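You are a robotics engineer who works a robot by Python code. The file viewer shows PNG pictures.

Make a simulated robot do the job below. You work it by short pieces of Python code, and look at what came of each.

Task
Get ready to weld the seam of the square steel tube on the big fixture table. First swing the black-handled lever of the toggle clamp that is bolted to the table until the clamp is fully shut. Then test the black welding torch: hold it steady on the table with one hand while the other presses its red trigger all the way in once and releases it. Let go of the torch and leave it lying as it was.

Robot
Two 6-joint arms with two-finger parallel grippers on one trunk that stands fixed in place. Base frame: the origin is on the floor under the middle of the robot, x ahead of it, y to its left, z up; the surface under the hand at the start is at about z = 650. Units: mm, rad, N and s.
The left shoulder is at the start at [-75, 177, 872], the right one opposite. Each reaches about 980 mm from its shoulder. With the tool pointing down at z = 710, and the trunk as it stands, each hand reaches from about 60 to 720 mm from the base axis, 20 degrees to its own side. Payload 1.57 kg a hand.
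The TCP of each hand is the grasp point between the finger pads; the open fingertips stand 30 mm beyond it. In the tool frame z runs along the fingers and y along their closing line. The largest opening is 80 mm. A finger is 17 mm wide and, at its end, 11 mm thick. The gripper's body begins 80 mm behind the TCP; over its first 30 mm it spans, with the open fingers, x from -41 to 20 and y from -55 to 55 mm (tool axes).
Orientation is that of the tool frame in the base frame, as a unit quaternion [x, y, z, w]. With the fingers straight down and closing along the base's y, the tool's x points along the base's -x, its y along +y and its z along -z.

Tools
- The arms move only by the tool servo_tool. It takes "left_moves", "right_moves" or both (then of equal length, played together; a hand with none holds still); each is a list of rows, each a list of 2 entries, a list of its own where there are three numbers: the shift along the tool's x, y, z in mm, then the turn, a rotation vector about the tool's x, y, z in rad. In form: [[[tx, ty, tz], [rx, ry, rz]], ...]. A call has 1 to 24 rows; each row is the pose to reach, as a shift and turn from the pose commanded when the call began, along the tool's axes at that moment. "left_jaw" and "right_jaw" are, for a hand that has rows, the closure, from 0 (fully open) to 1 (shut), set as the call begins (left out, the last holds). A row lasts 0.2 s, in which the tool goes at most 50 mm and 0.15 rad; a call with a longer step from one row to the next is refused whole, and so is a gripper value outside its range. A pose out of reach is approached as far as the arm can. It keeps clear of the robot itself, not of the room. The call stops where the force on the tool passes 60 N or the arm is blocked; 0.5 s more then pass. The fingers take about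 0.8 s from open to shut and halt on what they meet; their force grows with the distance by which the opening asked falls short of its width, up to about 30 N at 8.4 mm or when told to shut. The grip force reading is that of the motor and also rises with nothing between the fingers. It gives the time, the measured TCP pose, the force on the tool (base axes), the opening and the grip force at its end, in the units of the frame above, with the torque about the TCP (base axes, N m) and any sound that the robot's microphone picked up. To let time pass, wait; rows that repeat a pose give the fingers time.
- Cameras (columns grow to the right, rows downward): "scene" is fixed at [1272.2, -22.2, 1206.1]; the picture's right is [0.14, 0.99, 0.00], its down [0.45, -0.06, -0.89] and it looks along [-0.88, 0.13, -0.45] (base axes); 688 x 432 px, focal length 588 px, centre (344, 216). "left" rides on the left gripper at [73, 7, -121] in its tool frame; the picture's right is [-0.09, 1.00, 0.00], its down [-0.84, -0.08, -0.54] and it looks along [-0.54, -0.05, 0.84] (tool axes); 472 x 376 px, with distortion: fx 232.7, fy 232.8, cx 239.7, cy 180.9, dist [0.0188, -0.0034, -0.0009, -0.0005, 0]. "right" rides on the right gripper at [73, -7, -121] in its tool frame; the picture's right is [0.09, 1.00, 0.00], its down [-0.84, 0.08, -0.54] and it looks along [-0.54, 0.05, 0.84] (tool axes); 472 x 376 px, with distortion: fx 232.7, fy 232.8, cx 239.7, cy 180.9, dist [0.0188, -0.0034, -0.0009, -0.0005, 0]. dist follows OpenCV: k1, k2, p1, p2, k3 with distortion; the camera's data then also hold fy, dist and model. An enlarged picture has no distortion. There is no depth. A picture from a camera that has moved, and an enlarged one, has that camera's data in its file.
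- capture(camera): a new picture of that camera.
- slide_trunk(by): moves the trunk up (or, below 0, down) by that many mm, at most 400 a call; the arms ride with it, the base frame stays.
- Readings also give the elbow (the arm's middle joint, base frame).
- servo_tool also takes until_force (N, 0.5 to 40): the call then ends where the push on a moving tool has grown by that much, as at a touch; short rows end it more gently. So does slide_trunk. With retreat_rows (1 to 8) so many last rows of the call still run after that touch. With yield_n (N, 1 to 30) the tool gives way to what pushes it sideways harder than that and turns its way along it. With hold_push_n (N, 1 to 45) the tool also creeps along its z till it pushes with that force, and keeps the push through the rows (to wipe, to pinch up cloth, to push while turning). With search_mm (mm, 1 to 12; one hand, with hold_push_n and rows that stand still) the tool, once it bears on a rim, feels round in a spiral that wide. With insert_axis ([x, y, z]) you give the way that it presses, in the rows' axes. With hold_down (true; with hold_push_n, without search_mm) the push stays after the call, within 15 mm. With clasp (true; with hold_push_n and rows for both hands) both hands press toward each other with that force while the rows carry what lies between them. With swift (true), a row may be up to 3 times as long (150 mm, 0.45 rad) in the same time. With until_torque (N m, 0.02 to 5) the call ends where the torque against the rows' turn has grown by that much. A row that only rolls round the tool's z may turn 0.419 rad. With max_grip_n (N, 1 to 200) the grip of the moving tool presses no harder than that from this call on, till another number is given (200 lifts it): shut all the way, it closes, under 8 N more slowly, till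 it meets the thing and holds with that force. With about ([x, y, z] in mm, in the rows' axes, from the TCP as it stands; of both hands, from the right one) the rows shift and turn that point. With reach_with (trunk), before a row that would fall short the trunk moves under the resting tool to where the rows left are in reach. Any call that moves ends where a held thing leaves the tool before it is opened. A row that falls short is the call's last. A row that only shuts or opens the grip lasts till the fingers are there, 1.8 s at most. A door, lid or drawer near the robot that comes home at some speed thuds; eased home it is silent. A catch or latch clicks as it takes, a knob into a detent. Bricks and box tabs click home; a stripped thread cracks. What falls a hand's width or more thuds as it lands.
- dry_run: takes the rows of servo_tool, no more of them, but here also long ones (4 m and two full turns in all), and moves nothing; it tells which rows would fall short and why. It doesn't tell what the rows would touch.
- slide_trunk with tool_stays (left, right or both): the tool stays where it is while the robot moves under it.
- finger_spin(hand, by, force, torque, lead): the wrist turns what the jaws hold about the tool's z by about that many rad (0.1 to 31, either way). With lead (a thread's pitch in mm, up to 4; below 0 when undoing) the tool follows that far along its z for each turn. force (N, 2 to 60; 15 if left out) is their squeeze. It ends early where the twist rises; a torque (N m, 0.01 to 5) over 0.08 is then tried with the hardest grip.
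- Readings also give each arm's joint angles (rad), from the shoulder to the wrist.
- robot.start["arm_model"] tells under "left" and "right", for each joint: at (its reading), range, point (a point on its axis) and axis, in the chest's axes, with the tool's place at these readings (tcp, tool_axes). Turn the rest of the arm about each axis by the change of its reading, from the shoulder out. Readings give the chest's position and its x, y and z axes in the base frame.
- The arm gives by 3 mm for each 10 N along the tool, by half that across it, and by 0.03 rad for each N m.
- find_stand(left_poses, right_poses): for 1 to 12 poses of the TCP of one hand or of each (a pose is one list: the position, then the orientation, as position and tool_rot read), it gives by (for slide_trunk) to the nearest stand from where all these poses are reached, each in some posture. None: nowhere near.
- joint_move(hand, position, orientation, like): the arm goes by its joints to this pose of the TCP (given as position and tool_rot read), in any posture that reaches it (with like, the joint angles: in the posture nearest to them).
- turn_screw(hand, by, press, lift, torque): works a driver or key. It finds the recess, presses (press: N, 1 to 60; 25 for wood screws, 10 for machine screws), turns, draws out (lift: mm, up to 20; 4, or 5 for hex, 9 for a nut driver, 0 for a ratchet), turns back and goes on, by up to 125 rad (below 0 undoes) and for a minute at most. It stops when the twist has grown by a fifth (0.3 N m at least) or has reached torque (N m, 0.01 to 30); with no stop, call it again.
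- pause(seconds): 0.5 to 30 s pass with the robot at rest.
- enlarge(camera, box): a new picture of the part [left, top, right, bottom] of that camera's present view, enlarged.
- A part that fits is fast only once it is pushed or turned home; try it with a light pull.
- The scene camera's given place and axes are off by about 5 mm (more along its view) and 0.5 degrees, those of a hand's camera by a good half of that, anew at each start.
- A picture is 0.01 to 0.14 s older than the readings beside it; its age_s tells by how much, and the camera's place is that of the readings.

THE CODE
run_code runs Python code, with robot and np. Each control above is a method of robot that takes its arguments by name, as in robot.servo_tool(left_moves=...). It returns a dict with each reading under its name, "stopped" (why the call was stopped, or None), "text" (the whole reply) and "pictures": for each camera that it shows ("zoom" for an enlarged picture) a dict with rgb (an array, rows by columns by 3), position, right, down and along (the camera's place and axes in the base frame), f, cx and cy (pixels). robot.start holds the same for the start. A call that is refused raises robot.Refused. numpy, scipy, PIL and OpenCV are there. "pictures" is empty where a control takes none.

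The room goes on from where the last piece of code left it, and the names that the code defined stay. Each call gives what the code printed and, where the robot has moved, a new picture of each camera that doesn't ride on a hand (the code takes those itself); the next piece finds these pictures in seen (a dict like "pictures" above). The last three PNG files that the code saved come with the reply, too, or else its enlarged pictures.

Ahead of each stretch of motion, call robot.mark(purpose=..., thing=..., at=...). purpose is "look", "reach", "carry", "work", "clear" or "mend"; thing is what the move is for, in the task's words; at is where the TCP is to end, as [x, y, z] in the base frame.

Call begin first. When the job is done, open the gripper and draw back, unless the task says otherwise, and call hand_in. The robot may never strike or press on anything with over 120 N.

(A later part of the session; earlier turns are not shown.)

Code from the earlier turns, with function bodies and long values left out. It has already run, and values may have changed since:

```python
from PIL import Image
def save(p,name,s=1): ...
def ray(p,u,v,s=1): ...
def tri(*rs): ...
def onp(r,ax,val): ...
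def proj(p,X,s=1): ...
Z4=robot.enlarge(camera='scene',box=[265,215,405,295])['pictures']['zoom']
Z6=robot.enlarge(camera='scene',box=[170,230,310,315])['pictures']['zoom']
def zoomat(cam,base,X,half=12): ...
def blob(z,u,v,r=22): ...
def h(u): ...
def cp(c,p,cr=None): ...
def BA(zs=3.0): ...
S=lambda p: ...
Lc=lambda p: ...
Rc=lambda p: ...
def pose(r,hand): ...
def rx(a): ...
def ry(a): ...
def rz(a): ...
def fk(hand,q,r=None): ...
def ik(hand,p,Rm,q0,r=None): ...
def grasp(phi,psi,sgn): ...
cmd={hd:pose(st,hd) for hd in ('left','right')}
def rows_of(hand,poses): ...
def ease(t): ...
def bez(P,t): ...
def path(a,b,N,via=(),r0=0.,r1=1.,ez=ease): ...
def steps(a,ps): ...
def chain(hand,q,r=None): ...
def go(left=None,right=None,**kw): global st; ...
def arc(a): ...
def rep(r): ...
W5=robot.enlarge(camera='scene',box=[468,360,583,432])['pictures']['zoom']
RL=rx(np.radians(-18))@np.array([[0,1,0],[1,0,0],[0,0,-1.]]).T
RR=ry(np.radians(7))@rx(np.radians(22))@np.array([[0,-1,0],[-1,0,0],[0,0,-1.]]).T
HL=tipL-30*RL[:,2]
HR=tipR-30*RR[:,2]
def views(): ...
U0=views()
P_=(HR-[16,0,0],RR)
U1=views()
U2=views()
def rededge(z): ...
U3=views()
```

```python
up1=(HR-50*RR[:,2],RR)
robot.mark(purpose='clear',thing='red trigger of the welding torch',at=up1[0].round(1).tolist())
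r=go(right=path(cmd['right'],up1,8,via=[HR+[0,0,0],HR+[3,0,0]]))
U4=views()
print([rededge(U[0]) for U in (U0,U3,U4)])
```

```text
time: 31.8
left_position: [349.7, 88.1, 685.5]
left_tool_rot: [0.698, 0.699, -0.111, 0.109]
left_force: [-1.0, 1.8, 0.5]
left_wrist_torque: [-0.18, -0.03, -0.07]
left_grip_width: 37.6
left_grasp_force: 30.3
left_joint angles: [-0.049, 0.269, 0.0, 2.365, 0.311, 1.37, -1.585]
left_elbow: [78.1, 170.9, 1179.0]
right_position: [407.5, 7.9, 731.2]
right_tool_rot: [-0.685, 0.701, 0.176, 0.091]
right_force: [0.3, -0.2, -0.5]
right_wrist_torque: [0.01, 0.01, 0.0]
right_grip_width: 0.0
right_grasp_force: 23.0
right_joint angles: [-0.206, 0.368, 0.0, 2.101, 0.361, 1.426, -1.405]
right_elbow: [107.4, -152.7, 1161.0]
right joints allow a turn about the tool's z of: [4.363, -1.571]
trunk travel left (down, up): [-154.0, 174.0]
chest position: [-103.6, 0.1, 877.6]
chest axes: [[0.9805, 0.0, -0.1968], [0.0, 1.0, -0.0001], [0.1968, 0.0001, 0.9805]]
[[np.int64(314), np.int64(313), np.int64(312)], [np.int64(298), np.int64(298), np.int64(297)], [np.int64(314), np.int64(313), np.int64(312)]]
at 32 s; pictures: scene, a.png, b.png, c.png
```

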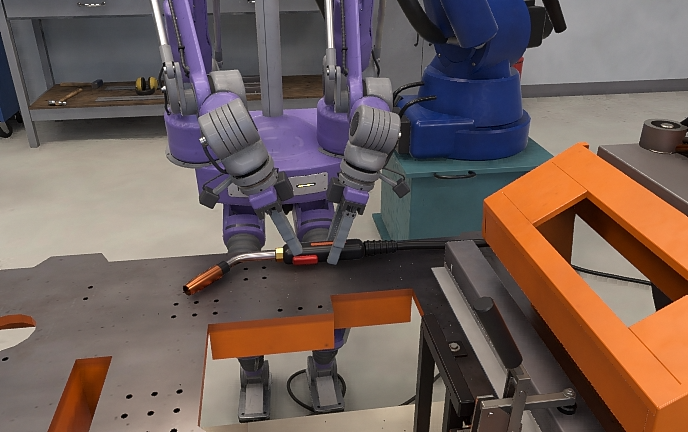

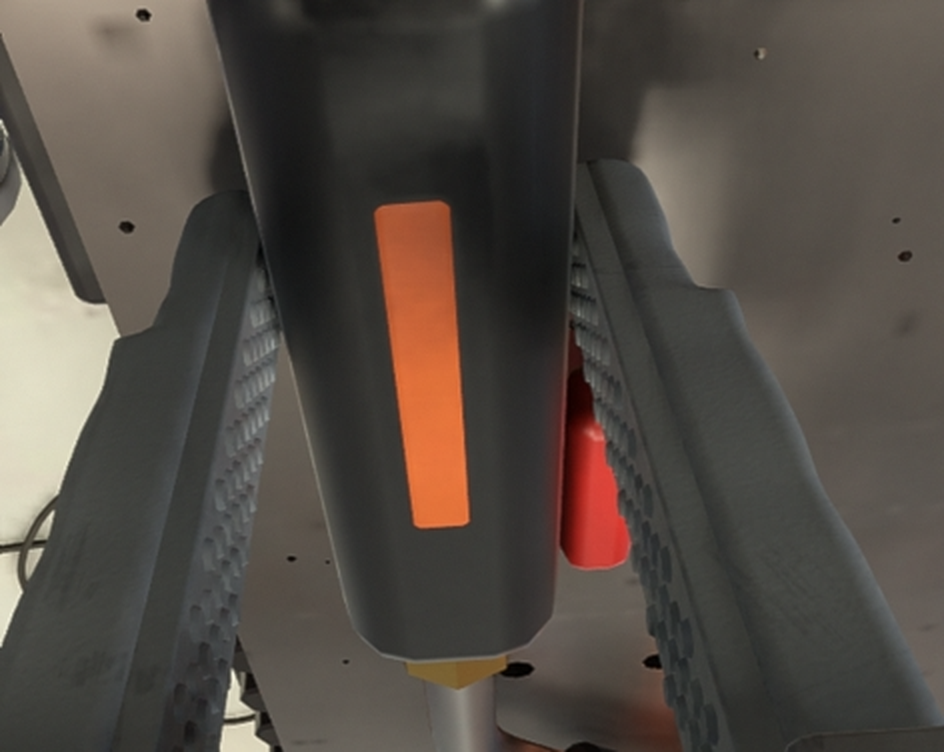

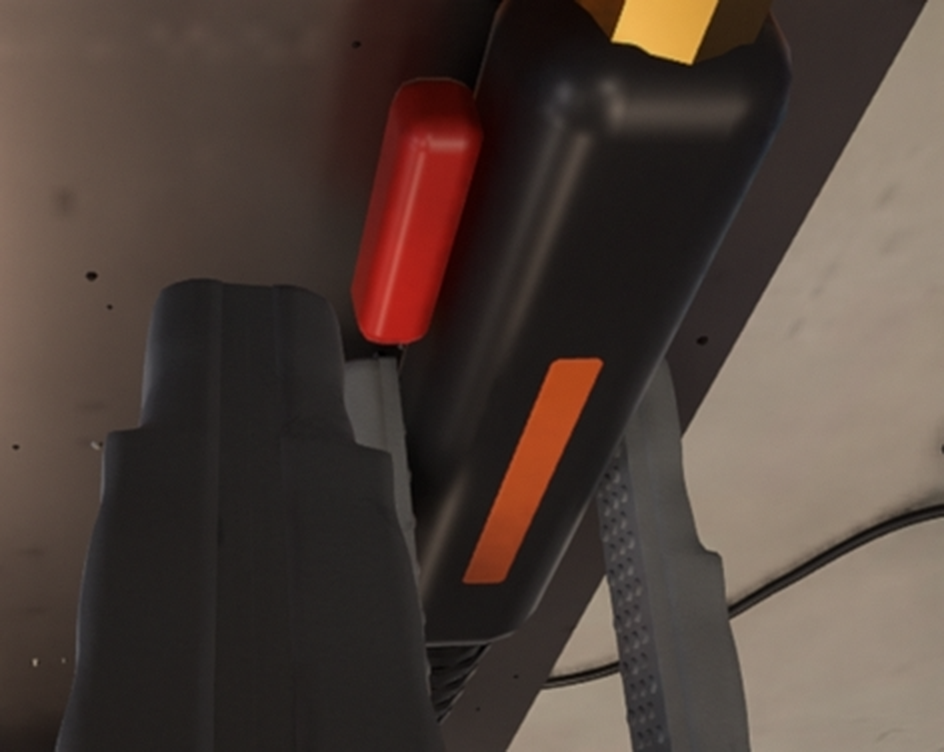

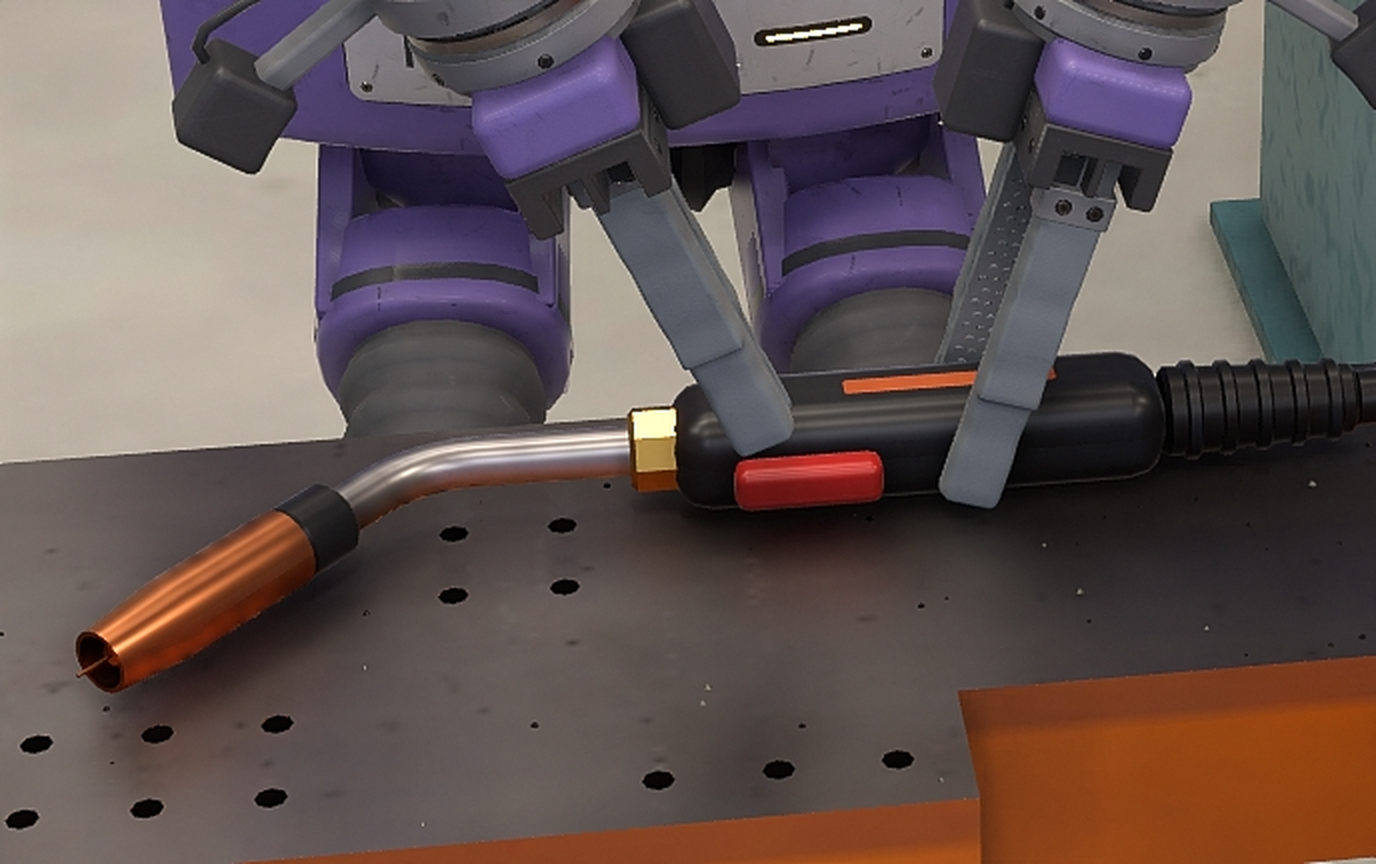

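```python
endL=(HL+[-5,35,160],RL);endR=(up1[0]+[-10,-55,115],RR)
PL=[cmd['left']]*4+path(cmd['left'],endL,8);PR=path(cmd['right'],endR,12)
d=robot.dry_run(left_moves=rows_of('left',PL),right_moves=rows_of('right',PR))['text'];print(d);assert 'every row' in d
robot.mark(purpose='clear',thing='black welding torch',at=endL[0].round(1).tolist())
r=go(left=PL,right=PR,left_jaw=0.0,right_jaw=0.0)
E1=robot.enlarge(camera='scene',box=[265,215,405,295])['pictures']['zoom']
E2=robot.enlarge(camera='scene',box=[170,230,310,315])['pictures']['zoom']
E3=robot.enlarge(camera='scene',box=[468,360,583,432])['pictures']['zoom']
Image.fromarray(np.vstack([np.hstack([Z6['rgb'],Z4['rgb']]),np.hstack([E2['rgb'],E1['rgb']])])).save('a.png')
Image.fromarray(np.hstack([W5['rgb'],E3['rgb']])).save('b.png')
```

```text
every row is in reach
time: 34.7
left_position: [344.6, 123.4, 846.5]
left_tool_rot: [0.699, 0.698, -0.111, 0.109]
left_force: [0.3, 0.6, 0.0]
left_wrist_torque: [-0.01, -0.03, -0.01]
left_grip_width: 79.9
left_grasp_force: 0.1
left_joint angles: [0.04, -0.089, 0.0, 1.824, 0.326, 1.398, -1.67]
left_elbow: [-38.5, 177.0, 1210.8]
right_position: [399.0, -47.3, 847.7]
right_tool_rot: [-0.685, 0.701, 0.176, 0.091]
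right_force: [0.0, 0.2, 0.8]
right_wrist_torque: [-0.01, 0.03, -0.04]
right_grip_width: 80.1
right_grasp_force: 0.0
right_joint angles: [-0.105, 0.138, 0.0, 1.787, 0.374, 1.463, -1.501]
right_elbow: [39.4, -172.5, 1194.6]
left joints allow a turn about the tool's z of: [1.222, -4.538]
right joints allow a turn about the tool's z of: [4.363, -1.396]
trunk travel left (down, up): [-154.0, 174.0]
chest position: [-103.6, 0.0, 877.6]
chest axes: [[0.9804, 0.0, -0.1968], [0.0, 1.0, 0.0], [0.1968, 0.0, 0.9804]]
at 35 s; pictures: scene, a.png, b.png
```

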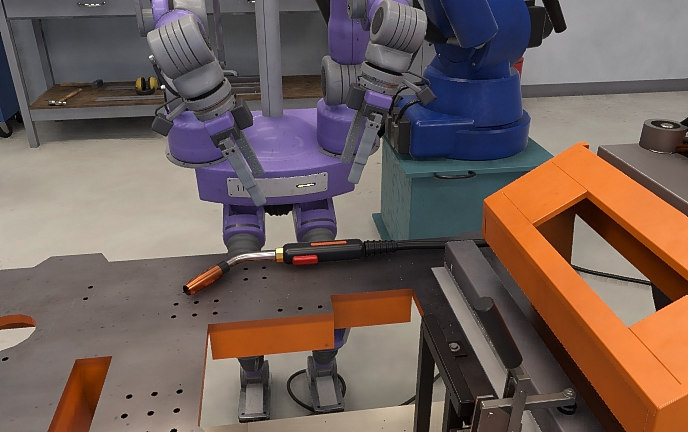

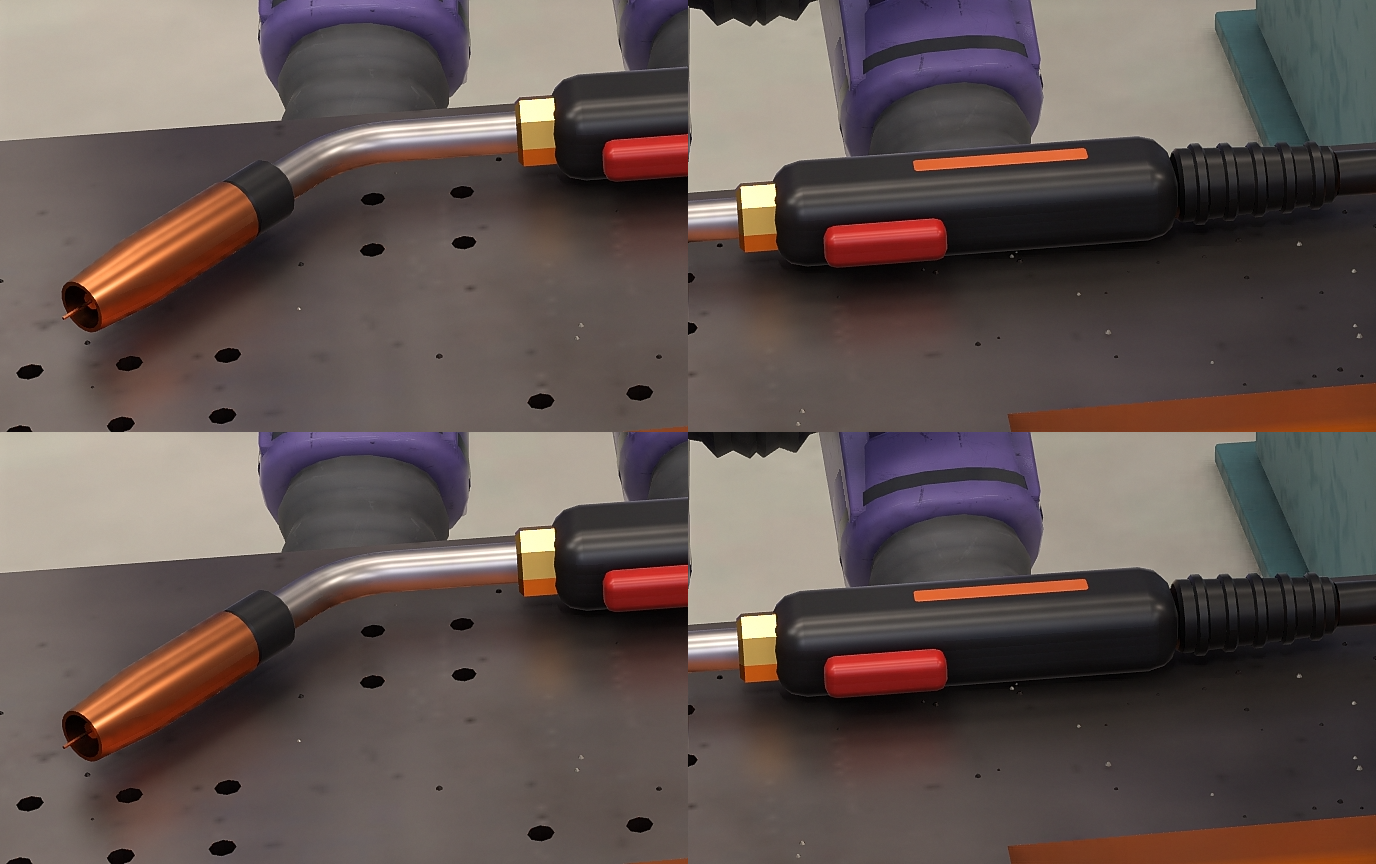

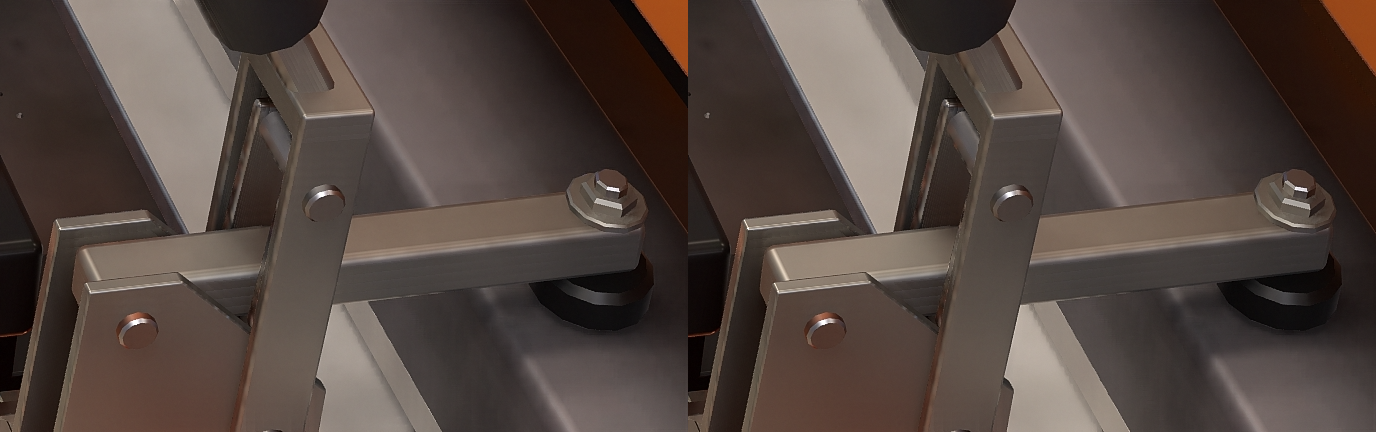

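Request:
hand_in()

```text
Handed in.
```

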